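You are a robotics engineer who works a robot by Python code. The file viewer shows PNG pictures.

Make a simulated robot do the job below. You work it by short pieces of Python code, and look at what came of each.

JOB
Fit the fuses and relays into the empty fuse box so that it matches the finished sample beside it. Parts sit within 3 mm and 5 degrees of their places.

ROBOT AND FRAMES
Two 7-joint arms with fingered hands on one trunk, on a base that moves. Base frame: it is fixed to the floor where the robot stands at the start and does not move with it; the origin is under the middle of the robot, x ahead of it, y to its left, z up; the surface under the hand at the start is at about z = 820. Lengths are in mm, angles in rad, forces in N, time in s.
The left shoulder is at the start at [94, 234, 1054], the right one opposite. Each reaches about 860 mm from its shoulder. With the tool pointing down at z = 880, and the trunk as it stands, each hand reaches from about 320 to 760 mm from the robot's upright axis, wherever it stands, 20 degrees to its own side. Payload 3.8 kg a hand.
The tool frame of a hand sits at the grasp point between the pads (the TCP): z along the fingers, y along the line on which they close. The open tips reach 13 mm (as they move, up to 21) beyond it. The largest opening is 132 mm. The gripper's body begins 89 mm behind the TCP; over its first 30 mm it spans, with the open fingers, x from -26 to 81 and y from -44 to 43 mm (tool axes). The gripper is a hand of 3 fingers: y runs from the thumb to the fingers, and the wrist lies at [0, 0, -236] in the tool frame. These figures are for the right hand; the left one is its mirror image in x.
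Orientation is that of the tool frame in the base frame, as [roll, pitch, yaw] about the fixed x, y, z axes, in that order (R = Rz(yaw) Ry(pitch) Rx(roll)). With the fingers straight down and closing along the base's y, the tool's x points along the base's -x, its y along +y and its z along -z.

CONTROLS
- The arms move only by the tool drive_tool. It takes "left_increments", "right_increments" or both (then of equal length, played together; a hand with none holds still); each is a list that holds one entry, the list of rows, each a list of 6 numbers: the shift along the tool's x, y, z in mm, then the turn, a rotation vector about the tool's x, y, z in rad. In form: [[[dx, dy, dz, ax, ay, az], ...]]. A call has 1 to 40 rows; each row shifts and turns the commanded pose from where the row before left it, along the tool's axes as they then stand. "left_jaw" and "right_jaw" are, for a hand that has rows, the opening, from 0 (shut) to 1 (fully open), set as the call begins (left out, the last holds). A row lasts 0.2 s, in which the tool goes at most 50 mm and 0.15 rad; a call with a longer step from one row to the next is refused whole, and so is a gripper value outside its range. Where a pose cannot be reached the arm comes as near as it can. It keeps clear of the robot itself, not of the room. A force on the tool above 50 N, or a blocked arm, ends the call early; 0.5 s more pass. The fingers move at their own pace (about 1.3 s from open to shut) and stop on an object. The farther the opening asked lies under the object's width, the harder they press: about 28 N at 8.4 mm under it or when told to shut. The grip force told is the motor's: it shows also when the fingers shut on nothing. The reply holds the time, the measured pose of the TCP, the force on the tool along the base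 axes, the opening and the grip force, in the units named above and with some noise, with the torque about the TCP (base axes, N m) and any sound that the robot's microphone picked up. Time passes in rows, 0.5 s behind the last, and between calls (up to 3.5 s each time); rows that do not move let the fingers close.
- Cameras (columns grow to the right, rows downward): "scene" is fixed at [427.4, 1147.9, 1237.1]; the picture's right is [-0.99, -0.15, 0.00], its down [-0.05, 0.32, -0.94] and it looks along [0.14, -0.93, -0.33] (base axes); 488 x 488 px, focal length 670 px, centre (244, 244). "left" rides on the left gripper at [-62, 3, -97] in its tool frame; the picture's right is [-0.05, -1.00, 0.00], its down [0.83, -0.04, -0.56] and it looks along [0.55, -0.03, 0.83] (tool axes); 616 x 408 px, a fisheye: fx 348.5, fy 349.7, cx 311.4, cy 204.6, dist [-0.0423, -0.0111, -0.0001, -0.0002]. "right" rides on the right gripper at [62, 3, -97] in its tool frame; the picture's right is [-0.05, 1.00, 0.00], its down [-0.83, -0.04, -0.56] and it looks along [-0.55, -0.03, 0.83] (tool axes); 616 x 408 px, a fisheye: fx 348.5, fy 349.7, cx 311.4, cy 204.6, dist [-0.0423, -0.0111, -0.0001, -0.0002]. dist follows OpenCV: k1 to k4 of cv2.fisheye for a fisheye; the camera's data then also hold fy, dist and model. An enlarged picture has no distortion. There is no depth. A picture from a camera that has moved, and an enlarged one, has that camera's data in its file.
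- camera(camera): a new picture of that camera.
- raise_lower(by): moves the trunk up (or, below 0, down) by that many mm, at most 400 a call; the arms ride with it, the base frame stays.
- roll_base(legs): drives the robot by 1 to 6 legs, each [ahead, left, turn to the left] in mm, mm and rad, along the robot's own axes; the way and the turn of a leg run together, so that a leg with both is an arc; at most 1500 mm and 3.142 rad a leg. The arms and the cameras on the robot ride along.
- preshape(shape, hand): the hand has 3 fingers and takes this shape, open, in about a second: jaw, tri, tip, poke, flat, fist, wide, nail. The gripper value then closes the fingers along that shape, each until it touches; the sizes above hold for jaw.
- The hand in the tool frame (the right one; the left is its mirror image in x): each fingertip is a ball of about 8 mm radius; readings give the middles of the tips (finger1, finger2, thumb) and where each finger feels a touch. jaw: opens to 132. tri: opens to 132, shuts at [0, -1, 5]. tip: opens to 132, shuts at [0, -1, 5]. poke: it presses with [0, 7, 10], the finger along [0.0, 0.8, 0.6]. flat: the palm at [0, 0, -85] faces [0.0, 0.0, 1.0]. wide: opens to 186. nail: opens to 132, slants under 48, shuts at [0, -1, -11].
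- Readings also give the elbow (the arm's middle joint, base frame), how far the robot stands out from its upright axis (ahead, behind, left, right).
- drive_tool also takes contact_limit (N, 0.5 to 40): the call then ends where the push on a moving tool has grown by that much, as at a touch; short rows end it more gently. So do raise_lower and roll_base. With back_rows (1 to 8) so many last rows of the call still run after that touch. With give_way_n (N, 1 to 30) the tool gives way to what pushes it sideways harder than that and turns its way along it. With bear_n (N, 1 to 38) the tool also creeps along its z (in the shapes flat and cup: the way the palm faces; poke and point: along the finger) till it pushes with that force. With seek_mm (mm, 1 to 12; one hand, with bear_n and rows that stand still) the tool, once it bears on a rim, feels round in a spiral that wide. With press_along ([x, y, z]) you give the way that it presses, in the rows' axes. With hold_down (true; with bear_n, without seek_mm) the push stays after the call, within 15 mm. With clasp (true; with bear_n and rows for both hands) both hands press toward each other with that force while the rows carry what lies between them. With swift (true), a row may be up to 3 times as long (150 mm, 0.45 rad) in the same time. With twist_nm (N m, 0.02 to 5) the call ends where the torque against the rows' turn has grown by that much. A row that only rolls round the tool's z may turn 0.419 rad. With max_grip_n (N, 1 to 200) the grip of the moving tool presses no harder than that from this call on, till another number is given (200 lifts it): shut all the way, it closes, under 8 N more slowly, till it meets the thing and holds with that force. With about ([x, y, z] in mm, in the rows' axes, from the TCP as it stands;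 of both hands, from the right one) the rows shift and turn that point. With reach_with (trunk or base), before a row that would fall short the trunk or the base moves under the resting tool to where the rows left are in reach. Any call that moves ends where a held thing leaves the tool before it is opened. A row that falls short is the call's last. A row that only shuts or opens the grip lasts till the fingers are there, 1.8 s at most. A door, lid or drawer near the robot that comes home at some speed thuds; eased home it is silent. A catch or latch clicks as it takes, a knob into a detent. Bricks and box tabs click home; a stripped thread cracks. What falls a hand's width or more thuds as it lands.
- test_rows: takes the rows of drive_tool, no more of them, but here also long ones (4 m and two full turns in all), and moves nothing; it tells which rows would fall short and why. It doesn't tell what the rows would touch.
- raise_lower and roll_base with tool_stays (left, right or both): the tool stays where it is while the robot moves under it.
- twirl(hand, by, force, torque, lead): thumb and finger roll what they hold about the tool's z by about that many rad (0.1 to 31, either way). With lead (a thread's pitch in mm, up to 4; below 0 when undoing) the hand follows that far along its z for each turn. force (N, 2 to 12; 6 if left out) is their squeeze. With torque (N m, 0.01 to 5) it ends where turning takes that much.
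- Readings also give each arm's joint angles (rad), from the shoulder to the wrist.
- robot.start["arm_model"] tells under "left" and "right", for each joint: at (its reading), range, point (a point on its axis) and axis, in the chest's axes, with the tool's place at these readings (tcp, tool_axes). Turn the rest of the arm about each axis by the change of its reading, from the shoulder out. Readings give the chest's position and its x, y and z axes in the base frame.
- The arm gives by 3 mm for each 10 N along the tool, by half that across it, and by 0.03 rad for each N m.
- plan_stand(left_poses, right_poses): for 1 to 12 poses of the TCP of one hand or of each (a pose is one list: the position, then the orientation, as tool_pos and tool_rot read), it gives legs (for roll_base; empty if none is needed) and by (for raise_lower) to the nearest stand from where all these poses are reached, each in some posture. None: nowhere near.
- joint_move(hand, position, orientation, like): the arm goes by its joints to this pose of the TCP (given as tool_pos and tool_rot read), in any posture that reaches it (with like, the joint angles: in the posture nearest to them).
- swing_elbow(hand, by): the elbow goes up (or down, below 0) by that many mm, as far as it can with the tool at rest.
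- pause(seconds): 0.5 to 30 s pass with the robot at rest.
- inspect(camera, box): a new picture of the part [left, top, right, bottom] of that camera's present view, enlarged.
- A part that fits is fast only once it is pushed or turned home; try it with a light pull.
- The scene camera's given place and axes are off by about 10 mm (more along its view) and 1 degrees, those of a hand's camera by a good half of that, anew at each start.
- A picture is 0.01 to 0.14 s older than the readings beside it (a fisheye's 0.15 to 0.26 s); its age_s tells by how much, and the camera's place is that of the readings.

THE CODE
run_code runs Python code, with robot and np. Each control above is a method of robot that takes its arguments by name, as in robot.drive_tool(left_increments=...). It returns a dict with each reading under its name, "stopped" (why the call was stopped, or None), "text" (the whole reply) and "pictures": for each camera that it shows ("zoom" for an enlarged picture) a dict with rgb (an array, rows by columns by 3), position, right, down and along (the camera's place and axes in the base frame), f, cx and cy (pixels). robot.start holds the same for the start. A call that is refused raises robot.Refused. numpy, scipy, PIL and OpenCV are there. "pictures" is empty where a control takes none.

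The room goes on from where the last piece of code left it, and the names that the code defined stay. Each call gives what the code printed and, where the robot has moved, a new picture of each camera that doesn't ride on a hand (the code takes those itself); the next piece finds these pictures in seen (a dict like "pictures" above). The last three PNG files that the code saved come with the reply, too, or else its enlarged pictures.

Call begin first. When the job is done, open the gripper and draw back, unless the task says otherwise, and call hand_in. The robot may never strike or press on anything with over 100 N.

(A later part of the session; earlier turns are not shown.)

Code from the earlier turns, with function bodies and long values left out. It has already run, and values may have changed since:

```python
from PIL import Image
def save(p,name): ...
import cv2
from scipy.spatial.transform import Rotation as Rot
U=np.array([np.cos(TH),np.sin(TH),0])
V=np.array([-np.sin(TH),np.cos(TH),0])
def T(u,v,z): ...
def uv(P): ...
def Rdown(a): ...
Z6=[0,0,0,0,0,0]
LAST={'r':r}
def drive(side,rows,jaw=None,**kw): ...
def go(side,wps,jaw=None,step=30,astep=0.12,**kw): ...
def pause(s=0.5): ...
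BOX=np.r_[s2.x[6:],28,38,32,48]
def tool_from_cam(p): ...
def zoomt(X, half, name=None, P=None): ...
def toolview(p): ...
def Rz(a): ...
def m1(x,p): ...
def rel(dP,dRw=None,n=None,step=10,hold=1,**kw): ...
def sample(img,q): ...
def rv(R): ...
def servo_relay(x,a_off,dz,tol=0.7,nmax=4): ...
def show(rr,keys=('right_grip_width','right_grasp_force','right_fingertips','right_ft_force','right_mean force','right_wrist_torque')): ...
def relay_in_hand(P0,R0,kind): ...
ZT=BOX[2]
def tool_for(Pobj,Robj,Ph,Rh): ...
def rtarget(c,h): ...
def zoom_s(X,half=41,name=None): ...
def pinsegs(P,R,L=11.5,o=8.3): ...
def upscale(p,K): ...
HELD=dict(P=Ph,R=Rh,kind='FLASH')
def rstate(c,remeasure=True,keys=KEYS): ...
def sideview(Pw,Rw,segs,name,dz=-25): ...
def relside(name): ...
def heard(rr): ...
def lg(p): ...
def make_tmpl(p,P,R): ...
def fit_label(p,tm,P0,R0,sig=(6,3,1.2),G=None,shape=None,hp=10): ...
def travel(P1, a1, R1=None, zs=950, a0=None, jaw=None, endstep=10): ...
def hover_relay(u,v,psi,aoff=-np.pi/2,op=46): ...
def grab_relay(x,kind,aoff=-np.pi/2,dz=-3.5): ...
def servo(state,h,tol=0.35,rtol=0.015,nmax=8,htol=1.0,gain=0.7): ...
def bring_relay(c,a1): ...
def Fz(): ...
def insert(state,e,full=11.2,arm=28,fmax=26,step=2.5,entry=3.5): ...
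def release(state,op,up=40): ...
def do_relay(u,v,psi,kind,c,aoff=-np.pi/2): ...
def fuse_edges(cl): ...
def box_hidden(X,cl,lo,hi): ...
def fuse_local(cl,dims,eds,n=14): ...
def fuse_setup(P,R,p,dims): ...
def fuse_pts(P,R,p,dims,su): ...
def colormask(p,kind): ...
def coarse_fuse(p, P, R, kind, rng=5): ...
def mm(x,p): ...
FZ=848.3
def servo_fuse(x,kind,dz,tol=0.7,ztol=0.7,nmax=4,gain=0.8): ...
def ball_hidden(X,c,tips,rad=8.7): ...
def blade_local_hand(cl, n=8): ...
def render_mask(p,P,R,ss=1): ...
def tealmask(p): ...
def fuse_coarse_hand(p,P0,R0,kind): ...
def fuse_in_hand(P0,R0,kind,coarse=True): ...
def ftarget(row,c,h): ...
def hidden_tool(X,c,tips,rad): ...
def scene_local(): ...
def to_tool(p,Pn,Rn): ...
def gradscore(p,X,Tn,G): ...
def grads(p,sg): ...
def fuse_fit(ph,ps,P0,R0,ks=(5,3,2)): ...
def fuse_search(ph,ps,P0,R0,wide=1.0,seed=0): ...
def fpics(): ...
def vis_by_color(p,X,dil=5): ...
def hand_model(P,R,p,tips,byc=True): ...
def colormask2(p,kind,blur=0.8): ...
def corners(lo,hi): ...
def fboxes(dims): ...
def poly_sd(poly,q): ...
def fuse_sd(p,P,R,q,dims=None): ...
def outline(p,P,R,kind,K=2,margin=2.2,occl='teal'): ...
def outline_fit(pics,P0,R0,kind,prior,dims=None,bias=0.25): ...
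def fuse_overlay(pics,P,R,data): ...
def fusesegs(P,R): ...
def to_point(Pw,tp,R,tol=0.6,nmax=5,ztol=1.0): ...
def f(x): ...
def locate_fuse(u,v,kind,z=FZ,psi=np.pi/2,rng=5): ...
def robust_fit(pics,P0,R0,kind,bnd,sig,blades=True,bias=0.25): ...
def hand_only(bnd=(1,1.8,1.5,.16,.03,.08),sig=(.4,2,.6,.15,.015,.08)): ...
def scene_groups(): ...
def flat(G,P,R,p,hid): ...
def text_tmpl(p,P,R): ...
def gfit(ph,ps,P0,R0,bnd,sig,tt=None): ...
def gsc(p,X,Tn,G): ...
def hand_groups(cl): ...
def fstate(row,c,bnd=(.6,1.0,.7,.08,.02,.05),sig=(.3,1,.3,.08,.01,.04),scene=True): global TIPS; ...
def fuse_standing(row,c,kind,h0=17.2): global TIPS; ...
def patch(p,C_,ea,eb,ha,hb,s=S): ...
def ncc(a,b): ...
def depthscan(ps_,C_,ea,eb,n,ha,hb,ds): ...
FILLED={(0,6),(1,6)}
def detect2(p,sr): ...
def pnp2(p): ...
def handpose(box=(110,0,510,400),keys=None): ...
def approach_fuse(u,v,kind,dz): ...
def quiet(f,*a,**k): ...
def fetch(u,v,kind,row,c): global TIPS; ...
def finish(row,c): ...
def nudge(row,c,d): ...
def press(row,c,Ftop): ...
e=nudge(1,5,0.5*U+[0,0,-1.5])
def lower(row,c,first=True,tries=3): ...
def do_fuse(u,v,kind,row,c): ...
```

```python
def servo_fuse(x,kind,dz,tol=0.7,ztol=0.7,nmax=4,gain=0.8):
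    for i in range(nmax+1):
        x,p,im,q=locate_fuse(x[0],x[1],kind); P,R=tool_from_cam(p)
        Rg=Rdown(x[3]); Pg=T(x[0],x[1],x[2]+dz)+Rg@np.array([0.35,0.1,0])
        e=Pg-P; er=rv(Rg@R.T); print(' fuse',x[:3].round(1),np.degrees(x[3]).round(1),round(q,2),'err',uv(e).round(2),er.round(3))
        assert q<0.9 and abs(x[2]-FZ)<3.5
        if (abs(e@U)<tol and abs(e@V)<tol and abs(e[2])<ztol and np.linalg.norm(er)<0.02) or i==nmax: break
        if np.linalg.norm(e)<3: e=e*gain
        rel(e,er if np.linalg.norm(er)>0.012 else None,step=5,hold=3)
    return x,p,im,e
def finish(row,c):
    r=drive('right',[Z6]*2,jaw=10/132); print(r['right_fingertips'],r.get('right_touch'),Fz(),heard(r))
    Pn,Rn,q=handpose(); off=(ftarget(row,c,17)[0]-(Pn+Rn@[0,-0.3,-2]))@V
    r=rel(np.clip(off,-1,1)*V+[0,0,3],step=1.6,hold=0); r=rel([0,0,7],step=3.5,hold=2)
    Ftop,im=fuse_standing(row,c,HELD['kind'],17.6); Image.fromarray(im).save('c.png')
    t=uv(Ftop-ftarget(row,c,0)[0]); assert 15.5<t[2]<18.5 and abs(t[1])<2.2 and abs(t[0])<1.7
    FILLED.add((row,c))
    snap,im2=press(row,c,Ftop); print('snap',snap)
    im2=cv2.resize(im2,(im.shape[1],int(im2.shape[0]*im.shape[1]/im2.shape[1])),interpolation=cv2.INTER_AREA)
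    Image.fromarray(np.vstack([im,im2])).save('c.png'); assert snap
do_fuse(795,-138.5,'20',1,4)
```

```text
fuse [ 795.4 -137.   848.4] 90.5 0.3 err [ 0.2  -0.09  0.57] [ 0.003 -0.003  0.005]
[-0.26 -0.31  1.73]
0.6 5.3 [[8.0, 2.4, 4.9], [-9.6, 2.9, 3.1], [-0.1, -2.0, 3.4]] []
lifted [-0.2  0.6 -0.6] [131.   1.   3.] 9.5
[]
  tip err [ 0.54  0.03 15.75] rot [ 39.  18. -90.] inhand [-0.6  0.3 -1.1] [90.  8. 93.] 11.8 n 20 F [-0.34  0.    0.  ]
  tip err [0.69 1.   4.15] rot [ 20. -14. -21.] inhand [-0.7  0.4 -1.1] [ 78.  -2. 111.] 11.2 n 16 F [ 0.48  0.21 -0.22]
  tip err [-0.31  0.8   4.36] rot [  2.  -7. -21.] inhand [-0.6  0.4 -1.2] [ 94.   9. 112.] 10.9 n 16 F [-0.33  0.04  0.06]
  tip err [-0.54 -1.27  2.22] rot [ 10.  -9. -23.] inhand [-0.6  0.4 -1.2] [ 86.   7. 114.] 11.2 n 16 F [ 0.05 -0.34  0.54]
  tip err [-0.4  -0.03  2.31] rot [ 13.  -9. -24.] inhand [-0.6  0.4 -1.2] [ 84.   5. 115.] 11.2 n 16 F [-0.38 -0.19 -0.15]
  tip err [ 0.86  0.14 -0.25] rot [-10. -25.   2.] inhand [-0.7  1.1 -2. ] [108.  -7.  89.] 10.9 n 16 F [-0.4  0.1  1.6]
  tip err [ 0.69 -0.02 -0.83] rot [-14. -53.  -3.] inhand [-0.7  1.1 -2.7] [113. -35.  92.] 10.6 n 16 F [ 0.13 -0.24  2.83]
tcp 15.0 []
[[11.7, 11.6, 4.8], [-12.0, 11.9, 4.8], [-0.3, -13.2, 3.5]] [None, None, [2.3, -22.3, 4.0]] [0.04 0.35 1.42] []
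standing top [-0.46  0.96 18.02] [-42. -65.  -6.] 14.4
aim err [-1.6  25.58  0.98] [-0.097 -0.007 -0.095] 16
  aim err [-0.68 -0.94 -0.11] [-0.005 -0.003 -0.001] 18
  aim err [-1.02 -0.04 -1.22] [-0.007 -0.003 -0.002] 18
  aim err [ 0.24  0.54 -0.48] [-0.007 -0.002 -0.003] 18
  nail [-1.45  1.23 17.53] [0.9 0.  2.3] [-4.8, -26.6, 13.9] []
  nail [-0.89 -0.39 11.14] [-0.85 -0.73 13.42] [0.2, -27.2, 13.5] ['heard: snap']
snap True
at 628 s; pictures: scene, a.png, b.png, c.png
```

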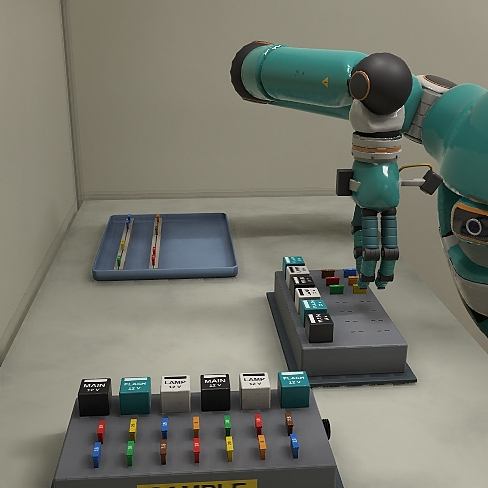

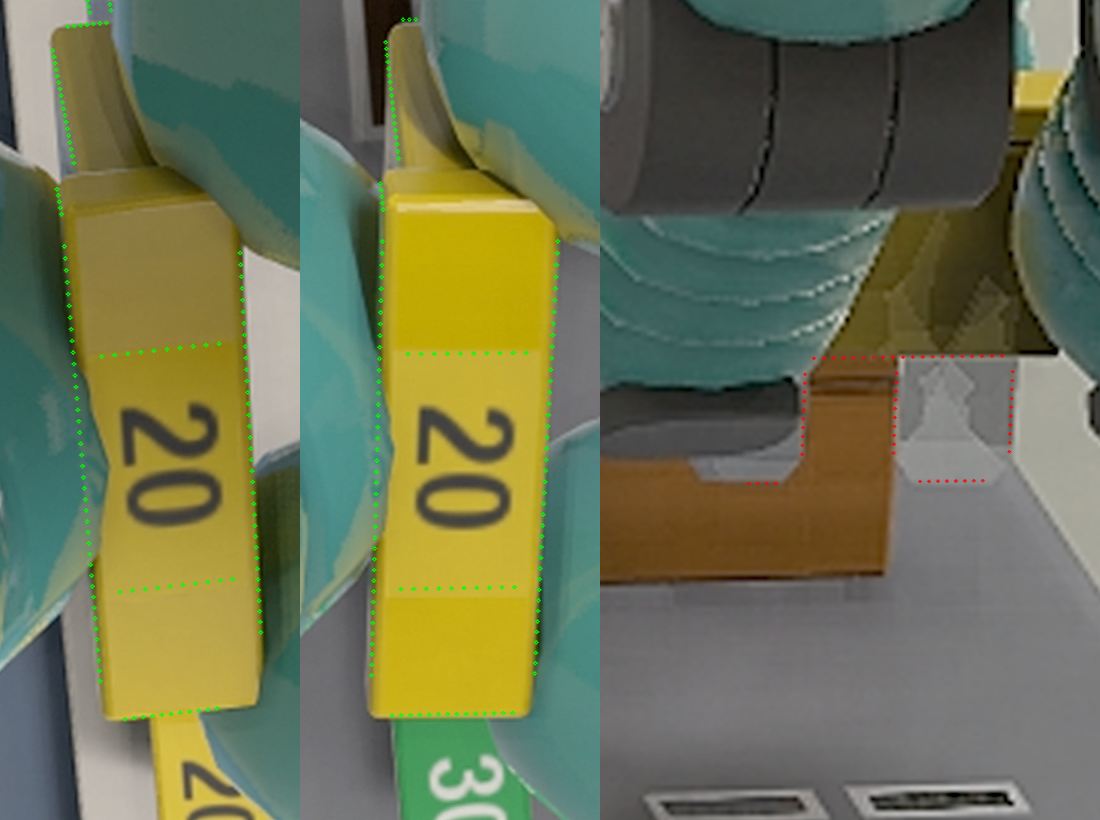

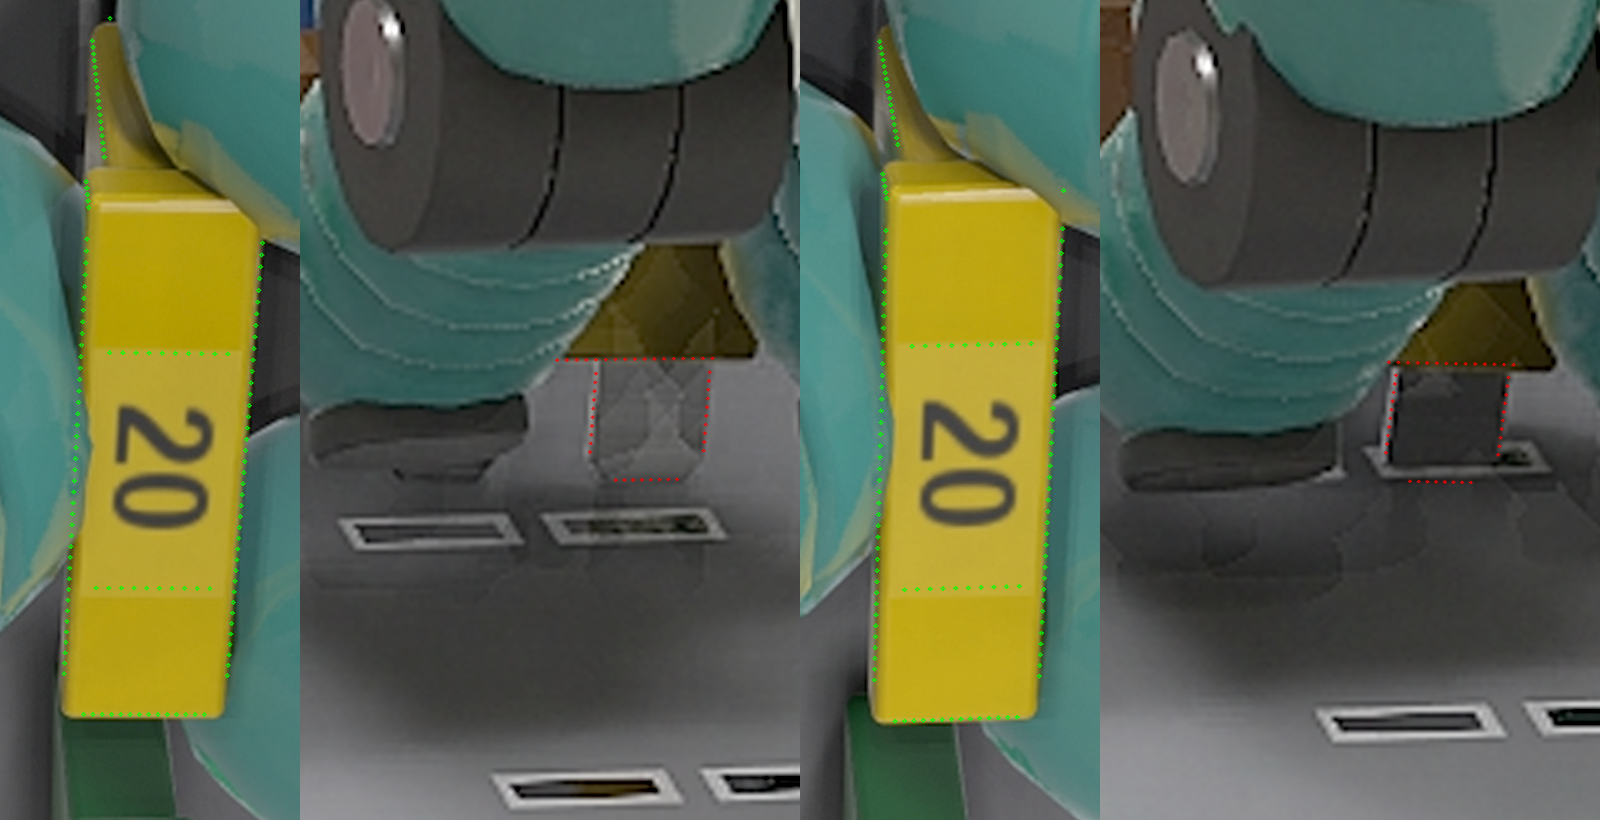

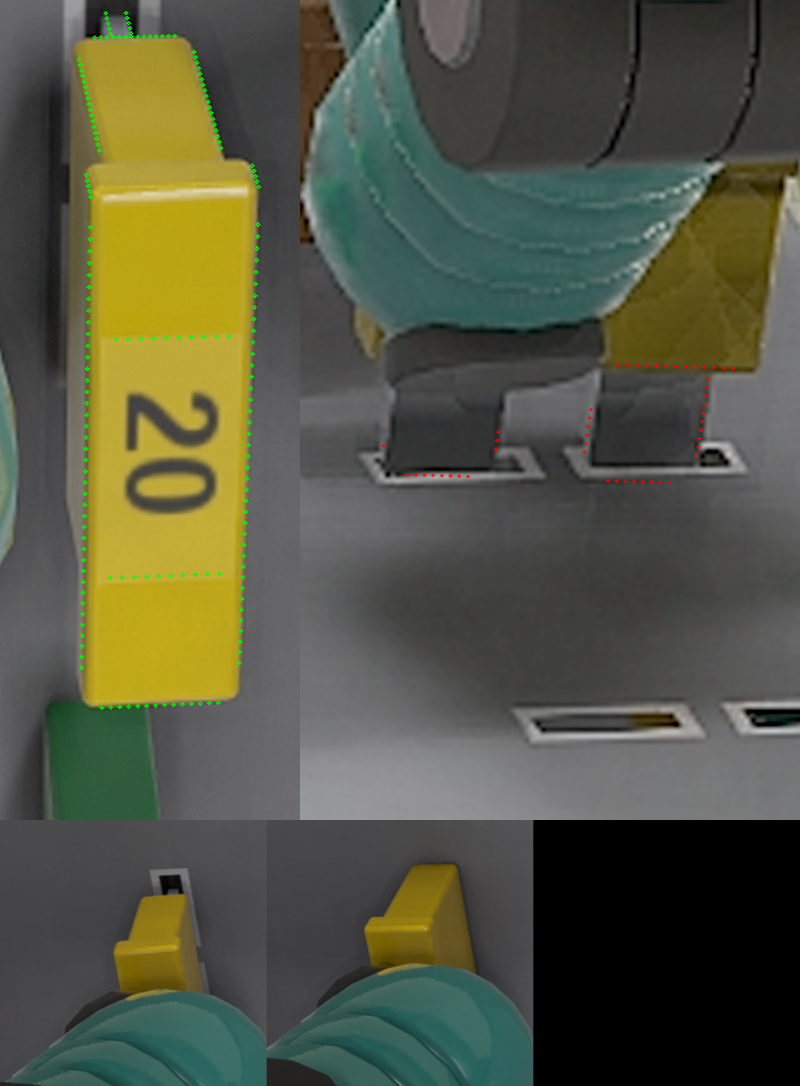

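```python
def servo_fuse(x,kind,dz,tol=0.7,ztol=0.7,nmax=4,gain=0.8):
    for i in range(nmax+1):
        x,p,im,q=locate_fuse(x[0],x[1],kind); P,R=tool_from_cam(p)
        Rg=Rdown(x[3]); Pg=T(x[0],x[1],x[2]+dz)+Rg@np.array([0.0,0.1,0])
        e=Pg-P; er=rv(Rg@R.T); print(' fuse',x[:3].round(1),np.degrees(x[3]).round(1),round(q,2),'err',uv(e).round(2),er.round(3))
        assert q<0.9 and abs(x[2]-FZ)<3.5
        if (abs(e@U)<tol and abs(e@V)<tol*0.8 and abs(e[2])<ztol and np.linalg.norm(er)<0.02) or i==nmax: break
        if np.linalg.norm(e)<3: e=e*gain
        rel(e,er if np.linalg.norm(er)>0.012 else None,step=5,hold=3)
    return x,p,im,e
def finish(row,c):
    r=drive('right',[Z6]*2,jaw=9/132); print(r['right_fingertips'],r.get('right_touch'),Fz(),heard(r))
    Pn,Rn,q=handpose(); off=(ftarget(row,c,17)[0]-(Pn+Rn@[0,-0.3,-2]))@V
    r=rel(np.clip(off,-1,1)*V+[0,0,3],step=1.6,hold=0); r=rel([0,0,7],step=3.5,hold=2)
    Ftop,im=fuse_standing(row,c,HELD['kind'],17.6); Image.fromarray(im).save('c.png')
    t=uv(Ftop-ftarget(row,c,0)[0]); assert 15.5<t[2]<18.5 and abs(t[1])<2.2 and abs(t[0])<1.7
    FILLED.add((row,c))
    snap,im2=press(row,c,Ftop); print('snap',snap)
    im2=cv2.resize(im2,(im.shape[1],int(im2.shape[0]*im.shape[1]/im2.shape[1])),interpolation=cv2.INTER_AREA)
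    Image.fromarray(np.vstack([im,im2])).save('c.png'); assert snap
do_fuse(739,-252.5,'5',0,3)
```

```text
fuse [ 740.7 -251.7  847.5] 90.4 0.21 err [ 0.52 -0.48  0.4 ] [ 0.003 -0.002  0.005]
[ 0.48 -0.62  1.9 ]
2.9 3.7 [[9.3, 1.0, 2.9], [-6.8, 4.0, 3.6], [1.2, -3.4, 2.4]] []
lifted [ 1.2 -0.4  0.4] [ 130.  -27. -179.] 9.0
[]
  tip err [-1.45  0.95 16.5 ] rot [ 73. -15.  21.] inhand [ 2.1 -0.3 -1.3] [  63.  -34. -201.] 12.6 n 18 F [-0.05  0.15  0.09]
tip err [-1.46  0.93 16.5 ] rot [ 72. -14.  20.] inhand [ 2.1 -0.3 -1.3] [  63.  -33. -200.] 12.8 n 18 F [-0.05  0.15  0.09]
  tip err [-0.73  0.47  5.68] rot [-1. -0. -1.] inhand [ 2.1 -0.3 -1.3] [  64.  -35. -199.] 12.0 n 17 F [-0.09 -0.01 -0.03]
  tip err [0.37 0.59 1.85] rot [27. -9. 15.] inhand [ 4.9  1.1 -2.8] [ 101.  -19. -519.] 12.5 n 17 F [ 0.19 -0.1   0.03]
  tip err [-0.35 -0.49  1.66] rot [ 23. -13.  10.] inhand [ 4.7  1.1 -2.6] [ 102.  -22. -518.] 12.9 n 17 F [ 0.08  0.01 -0.08]
  tip err [ 0.01  0.09 -0.13] rot [-19.  32.   7.] inhand [ 4.8  1.3 -3.4] [ 155.   11. -511.] 12.5 n 17 F [-0.1  0.3  1.9]
  tip err [-0.    0.03 -0.7 ] rot [-90.  10.   1.] inhand [ 5.3  1.9 -3.8] [ 219.  -29. -508.] 12.4 n 16 F [-0.28 -0.48  2.11]
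tcp 13.7 []
[[11.9, 9.6, 5.0], [-11.8, 8.9, 3.3], [0.0, -11.5, 3.2]] [None, [-18.3, 30.1, -6.8], [-5.3, -12.5, 13.2]] [-0.3  -0.07  2.18] []
standing top [-0.67  2.63 18.17] [-139.  -18.   -5.] 13.2
Traceback (most recent call last):
  File "code76", line 22, in <module>
    do_fuse(739,-252.5,'5',0,3)
    ~~~~~~~^^^^^^^^^^^^^^^^^^^^
  File "code74", line 22, in do_fuse
    if lower(row,c): finish(row,c)
                     ~~~~~~^^^^^^^
  File "code76", line 17, in finish
    t=uv(Ftop-ftarget(row,c,0)[0]); assert 15.5<t[2]<18.5 and abs(t[1])<2.2 and abs(t[0])<1.7
                                           ^^^^^^^^^^^^^^^^^^^^^^^^^^^^^^^^^^^^^^^^^^^^^^^^^^
AssertionError
at 660 s; pictures: scene, a.png, b.png, c.png
```

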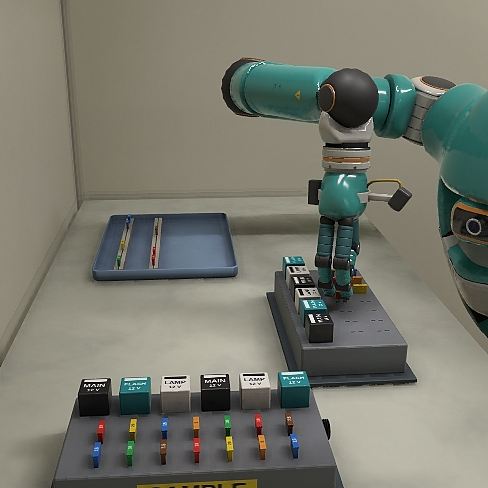

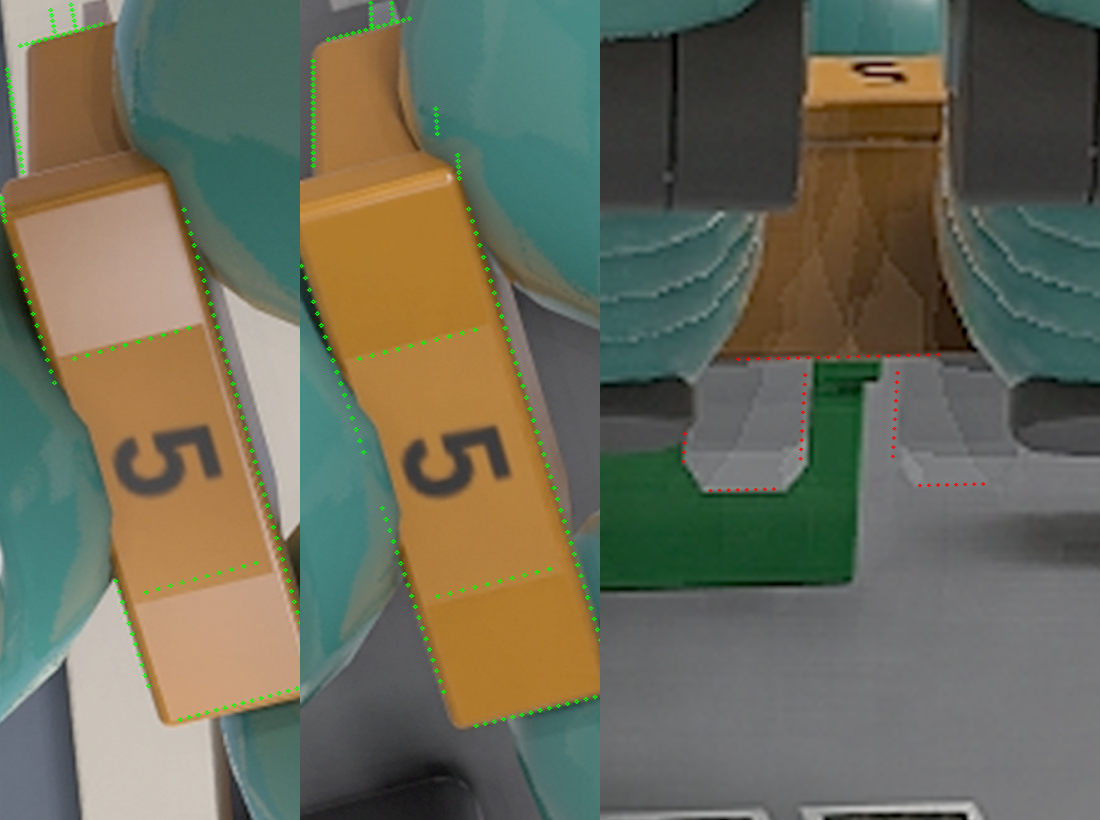

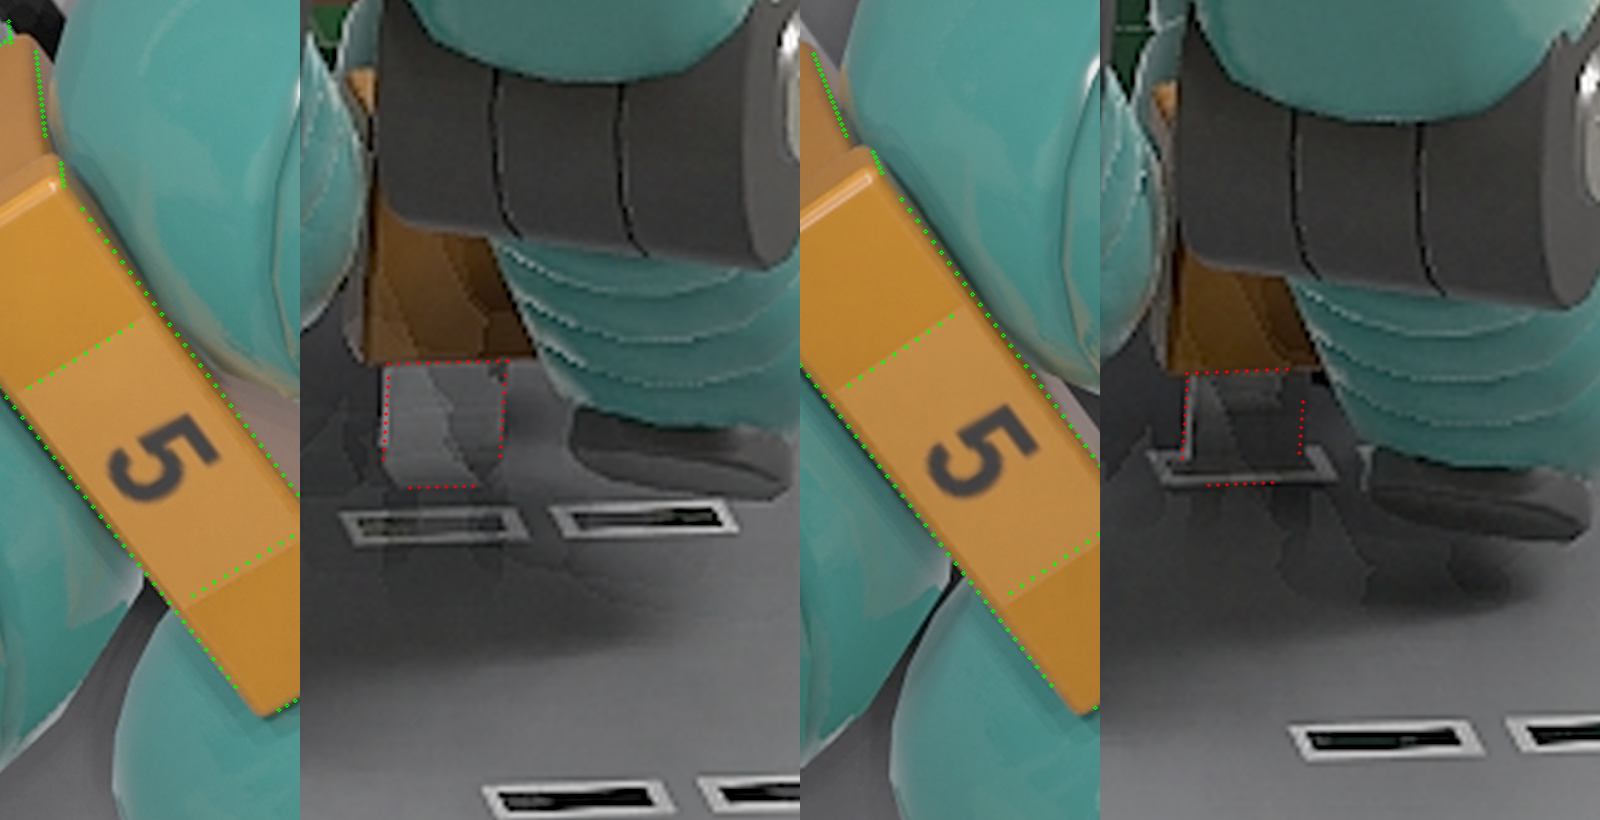

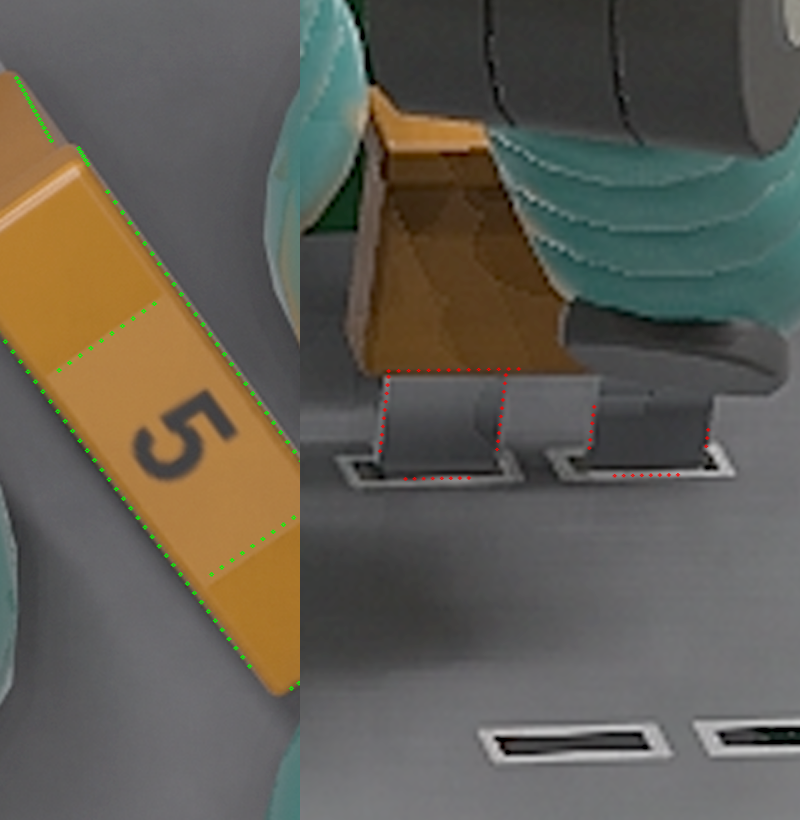

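```python
r=rel(0.5*V+[0,0,16],step=3,hold=1); show(r)
go('right',[(ftarget(0,3,42)[0],Rdown(0))],step=8,astep=0.08); pause(0.6)
TIPS=np.array(LAST['r']['right_fingertips']); Pn,Rn,q,ph,ps=fpics(); Pw,Rw=ftarget(0,3,18.1); Pw=Pw+2.5*V-0.6*U; Rw=Rot.from_rotvec(-0.135*U).as_matrix()@Rw
ph=toolview(zoomt(Pw-[0,0,5],52)); ps=to_tool(zoom_s(Pw),Pn,Rn)
P,R,s_,im=gfit(ph,ps,Rn.T@(Pw-Pn),Rn.T@Rw,(1.8,2.2,2,.14,.08,.05),(2,2,2,.15,.1,.05),HELD.get('tt'))
Ftop=Pn+Rn@P; print(uv(Ftop-ftarget(0,3,0)[0]).round(2),(uv(rv(Rn@R@Rz(BOX[3]).T))*1000).round(0),s_); Image.fromarray(im).save('a.png'); save(q,'b.png')
```

```text
{'grip_width': 9.8, 'grasp_force': 0.0, 'fingertips': [[11.4, 11.9, 4.3], [-11.9, 11.9, 5.0], [0.4, -12.8, 3.6]], 'ft_force': [0.6, 0.6, 0.5], 'mean force': None, 'wrist_torque': [-0.02, 0.0, 0.0]} []
[-0.45  2.45 18.09] [-98. -15.  10.] 9.29939936987122
at 664 s; pictures: scene, a.png, b.png
```

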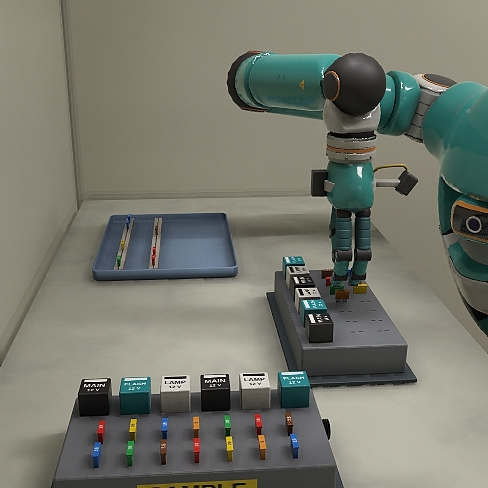

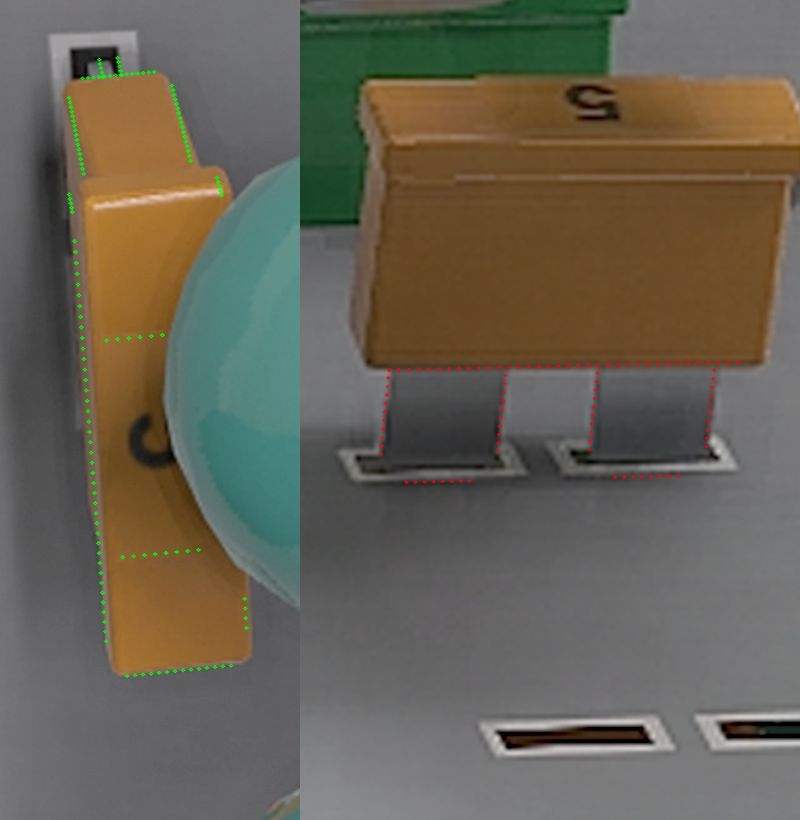

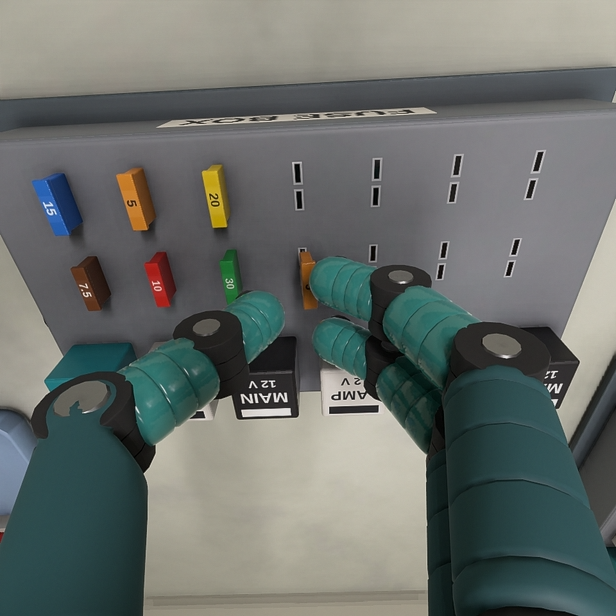

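```python
P0=ftarget(0,3,0)[0]
def stand_meas(row,c,lean):
    global TIPS
    TIPS=np.array(LAST['r']['right_fingertips']); Pn,Rn,q,ph,ps=fpics(); Pw,Rw=ftarget(row,c,18.0); Pw=Pw+lean*V; Rw=Rot.from_rotvec(-lean/18*U).as_matrix()@Rw
    P,R,s_,im=gfit(ph,ps,Rn.T@(Pw-Pn),Rn.T@Rw,(1.8,2.2,2,.14,.08,.05),(2,2,2,.15,.1,.05),HELD.get('tt'))
    top=Pn+Rn@P; t=uv(top-ftarget(row,c,0)[0]); print('top',t.round(2),(uv(rv(Rn@R@Rz(BOX[3]).T))*1000).round(0),round(s_,1),'tcp',uv(Pn-ftarget(row,c,0)[0]).round(1),LAST['r'].get('right_touch')); return top,t,im
quiet(to_point,P0+2.7*V-0.5*U+[0,0,33],np.zeros(3),Rdown(0),tol=0.6,nmax=5,ztol=1.5)
rel([0,0,-11.3],step=2.5,hold=2); Ftop,t,im=stand_meas(0,3,2.5)
for i in range(6):
    if t[1]<0.7: break
    rel(-1.2*V,step=0.6,hold=2); Ftop,t,im=stand_meas(0,3,t[1])
Image.fromarray(im).save('a.png')
```

```text
aim err [-0.65  0.33 -0.99] [ 0.002 -0.    -0.001] 16
  aim err [ 0.48  0.22 -0.05] [ 0.002  0.    -0.002] 16
top [-0.56  2.67 17.98] [-132.  -23.   -3.] 13.4 tcp [-0.4  2.8 21.5] None
top [-0.7   2.71 18.22] [-142.  -28.   -6.] 13.4 tcp [-0.4  1.8 21.7] None
top [-0.58  2.28 18.07] [-94. -17.   9.] 14.3 tcp [ 0.4  0.7 21.6] None
top [-0.64  0.74 18.37] [-31. -13.  -4.] 14.8 tcp [-0.4 -0.6 21.7] None
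top [-0.63 -1.58 18.34] [ 93. -17.   4.] 13.9 tcp [-0.7 -2.7 21.6] None
at 672 s; pictures: scene, a.png
```

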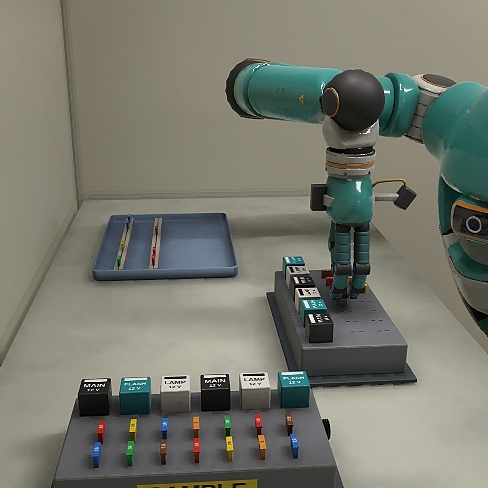

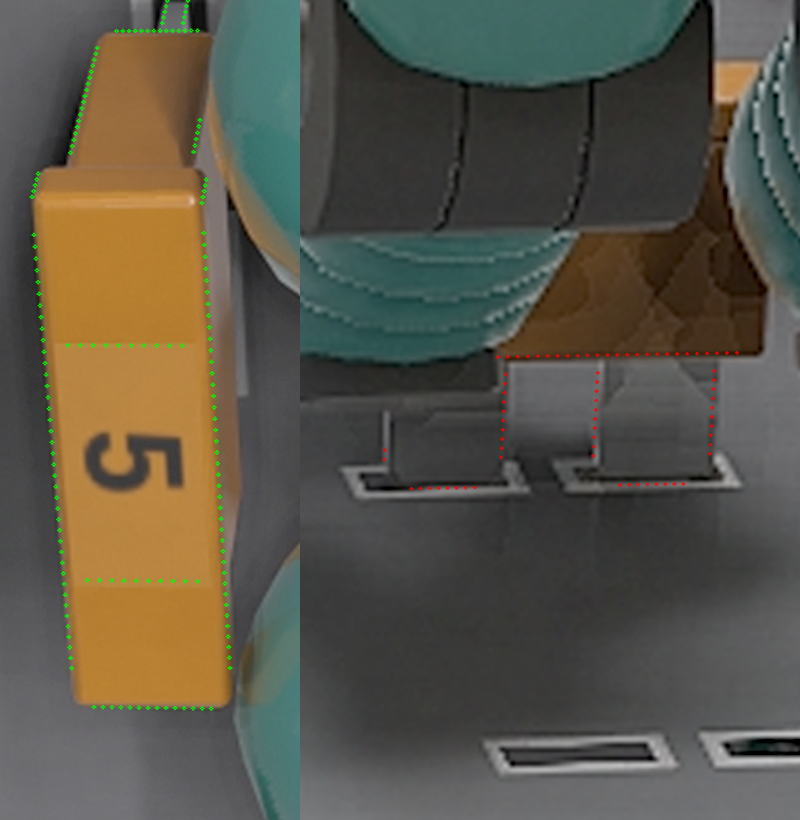

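```python
rel(2.0*V,step=0.7,hold=2); Ftop,t,im=stand_meas(0,3,t[1])
for i in range(10):
    if t[1]>-0.9: break
    rel(0.5*V,step=0.5,hold=2); Ftop,t,im=stand_meas(0,3,t[1])
Pn,Rn,q=handpose(); off=(Ftop-(Pn+Rn@[0,-0.3,0]))@V
rel(0.8*off*V,step=0.7,hold=0); rel([0,0,6],step=2,hold=2); Ftop,t,im=stand_meas(0,3,t[1]); Image.fromarray(im).save('a.png')
if abs(t[1])<1.4 and t[2]<18.6:
    FILLED.add((0,3)); snap,im2=press(0,3,Ftop); print(snap); Image.fromarray(im2).save('b.png')
```

```text
top [-0.64 -1.6  18.29] [ 99. -13.   3.] 13.7 tcp [-1.3 -0.2 21.5] None
top [-0.57 -0.54 18.35] [ 40. -13.   6.] 13.8 tcp [-1.2  1.2 21.6] None
top [-0.56 -0.53 18.37] [ 34. -11.   3.] 14.4 tcp [-0.1 -1.2 28.2] None
aim err [-0.32 27.78  0.34] [ 0.002  0.001 -0.001] 15
  aim err [ 1.98 -0.75 -0.07] [ 0.004 -0.    -0.002] 16
  aim err [-0.73 -0.32  0.  ] [ 0.003 -0.001 -0.001] 16
  aim err [-0.67 -0.29 -0.03] [ 0.003 -0.001 -0.001] 16
STOP: stopped in row 5 (right hand): the force on the tool changed by as much as was asked; the commanded pose now lies on the row's line, as far along as the tool got
  nail [-0.87 -0.66 17.31] [-0.2  0.   0.8] 0 []
STOP: stopped in row 10 (right hand): the force on the tool changed by as much as was asked; the commanded pose now lies on the row's line, as far along as the tool got
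  nail [-0.29  1.43 15.8 ] [-0.3  0.3  5.7] [-1.4, -30.7, 15.9] []
  nail [-0.22  0.11 14.12] [-0.18  0.06  7.08] [-0.2, -25.0, 13.0] []
  nail [-0.22  0.43 12.82] [-0.02  0.61  7.03] [-0.7, -27.1, 13.7] ['heard: snap']
  nail [-0.27  0.05 11.56] [0.75 0.   7.06] [-1.1, -26.6, 14.1] []
True
at 691 s; pictures: scene, a.png, b.png
```

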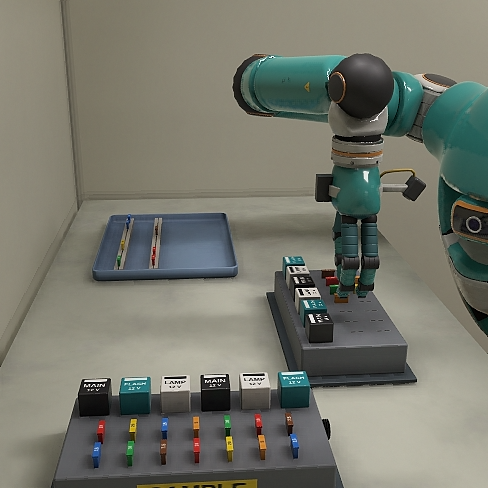

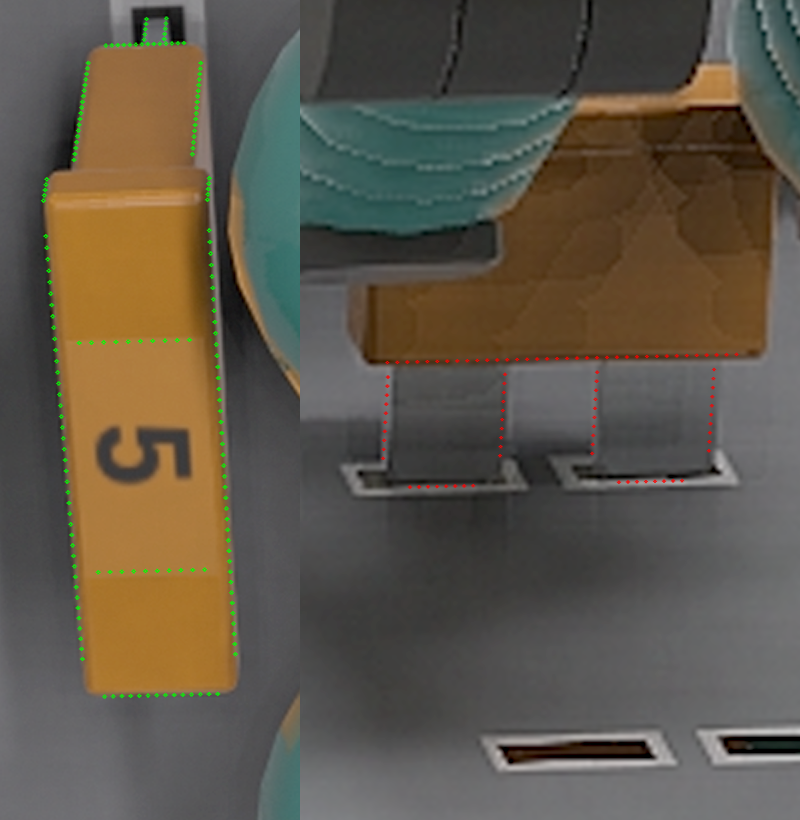

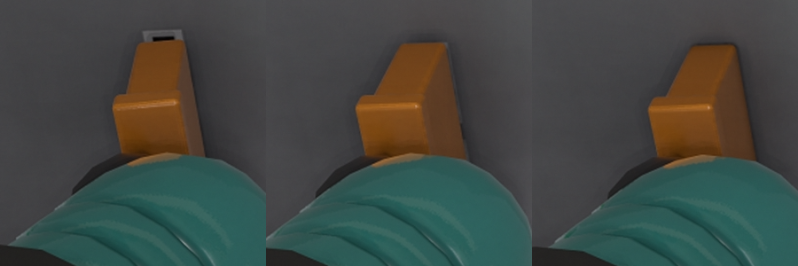

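```python
rng_=np.random.default_rng(0)
def approach_fuse(u,v,kind,dz):
    travel(T(u,v,876),np.pi/2,zs=935,jaw=14/132,endstep=15)
    x=np.array([u,v,FZ,np.pi/2])
    x,p,im,e=servo_fuse(x,kind,16,tol=1.3,ztol=2.5,nmax=2)
    for i in range(36):
        x,p,im,q=locate_fuse(x[0],x[1],kind); P,R=tool_from_cam(p); Rg=Rdown(x[3]); Pg=T(x[0],x[1],x[2]+dz)+Rg@np.array([0.0,0.1,0])
        e=Pg-P; er=rv(Rg@R.T); assert q<0.9 and abs(x[2]-FZ)<3.5
        tl=0.2 if i<22 else 0.3
        if abs(e@U)<0.9 and abs(e@V)<tl and abs(e[2])<0.8 and np.linalg.norm(er)<0.02: break
        d=e*(1 if np.linalg.norm(e)>3 else 0.55)
        if np.linalg.norm(d)<0.35: d=d+rng_.normal(0,0.2,3)
        rel(d,er if np.linalg.norm(er)>0.014 else None,step=5,hold=2)
    print('tries',i,'err',uv(e).round(2))
    assert abs(e@V)<0.4 and abs(e@U)<1.2 and abs(e[2])<1.2
    Pt_,Rt0=tool_from_cam(p); HELD.update(P=Rt0.T@(T(*x[:3])-Pt_),R=Rt0.T@Rz(x[3]),kind=kind); HELD['R0']=Rdown(0).T@Rz(0); print(HELD['P'].round(2))
    HELD['tt']=text_tmpl(p,T(*x[:3]),Rz(x[3]))
    return x,im
do_fuse(739,-62.3,'10',1,3)
```

```text
tries 22 err [ 0.06 -0.29 -0.45]
[ 0.29 -0.18  2.75]
0.0 3.2 [[10.0, 2.7, 5.6], [-8.0, 3.0, 4.2], [0.6, -1.8, 3.7]] []
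lifted [1.3 0.4 1.7] [ 52. -30. -27.] 9.4
[]
  tip err [-2.2   0.76 16.22] rot [16. 25.  2.] inhand [1.6 0.5 0.4] [ 35.  -1. -32.] 12.9 n 16 F [-0.02 -0.18 -0.05]
  tip err [ 1.09 -1.64  5.22] rot [26.  8. -4.] inhand [1.7 0.3 0.2] [ 24. -18. -27.] 11.9 n 15 F [ 0.5  -0.09 -0.53]
  tip err [ 1.1  -1.46  5.22] rot [29.  9. -4.] inhand [1.5 0.3 0.6] [ 22. -16. -28.] 11.6 n 15 F [-0.11  0.25 -0.31]
tip err [ 1.11 -1.47  5.19] rot [28. 10. -5.] inhand [1.5 0.3 0.6] [ 22. -15. -26.] 11.6 n 15 F [-0.11  0.25 -0.31]
  tip err [ 0.31 -0.36  2.05] rot [31. 10. -5.] inhand [1.4 0.3 0.6] [ 19. -15. -26.] 12.6 n 13 F [ 0.38 -0.07  0.  ]
STOP: stopped in row 6 (right hand): the force on the tool changed by as much as was asked; the commanded pose now lies on the row's line, as far along as the tool got
  tip err [-1.27  0.07 -0.5 ] rot [-70.  -1.   8.] inhand [ 2.1  1.  -0.9] [121. -27. -38.] 12.3 n 13 F [-0.4  1.   0.7]
  tip err [-1.31  0.08 -0.41] rot [-19. -25.  10.] inhand [ 2.4  0.8 -1.3] [ 71. -50. -41.] 13.1 n 13 F [0.63 0.81 1.9 ]
tcp 17.0 []
  tip err [0.19 0.73 1.31] rot [  4. -32.  11.] inhand [ 2.8  0.7 -1. ] [  61.  -23. -174.] 13.1 n 17 F [ 0.01 -0.08 -0.58]
  tip err [-0.25 -0.39  1.38] rot [  1. -27.  12.] inhand [ 2.9  0.8 -1.2] [  64.  -18. -175.] 13.1 n 17 F [ 0.14 -0.13  0.06]
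  tip err [-1.01 -0.58 -1.27] rot [-62.  -3. 288.] inhand [ 3.7  1.3 -1.5] [ 128.   10. -451.] 9.1 n 16 F [-0.4  0.   1.4]
  tip err [-1.53  1.69 -0.58] rot [  8.   0. 384.] inhand [ 4.8  1.3 -3.5] [  57.   22. -547.] 13.1 n 16 F [-0.23 -0.6   1.53]
tcp 14.6 []
  tip err [ 1.44 -0.    3.25] rot [ 19. -34.  97.] inhand [ 5.4  1.9 -3.7] [  44.   -8. -661.] 12.3 n 22 F [-1.23  0.25  0.25]
  tip err [-0.42  0.16  1.08] rot [26. -3. 27.] inhand [ 5.2  2.  -3.2] [  18.   -0. -689.] 11.5 n 17 F [-0.25 -0.09 -0.04]
STOP: stopped in row 5 (right hand): the force on the tool changed by as much as was asked; the commanded pose now lies on the row's line, as far along as the tool got
  tip err [ 0.19  0.31 -0.43] rot [ 22. -62.   4.] inhand [ 5.6  2.  -3. ] [   3.  -60. -666.] 11.2 n 17 F [-0.1 -0.3  0.5]
  tip err [ 0.22  0.13 -0.52] rot [-30. -63.  -2.] inhand [ 5.6  2.3 -3.1] [  52.  -78. -660.] 11.3 n 17 F [ 0.15 -0.48  1.17]
  tip err [ 0.23  0.22 -0.46] rot [-43. -74.  -1.] inhand [ 5.7  2.4 -3.3] [  61.  -92. -661.] 11.3 n 18 F [-0.12 -0.67  2.38]
tcp 14.8 []
NOT IN
at 743 s; pictures: scene, a.png, b.png
```

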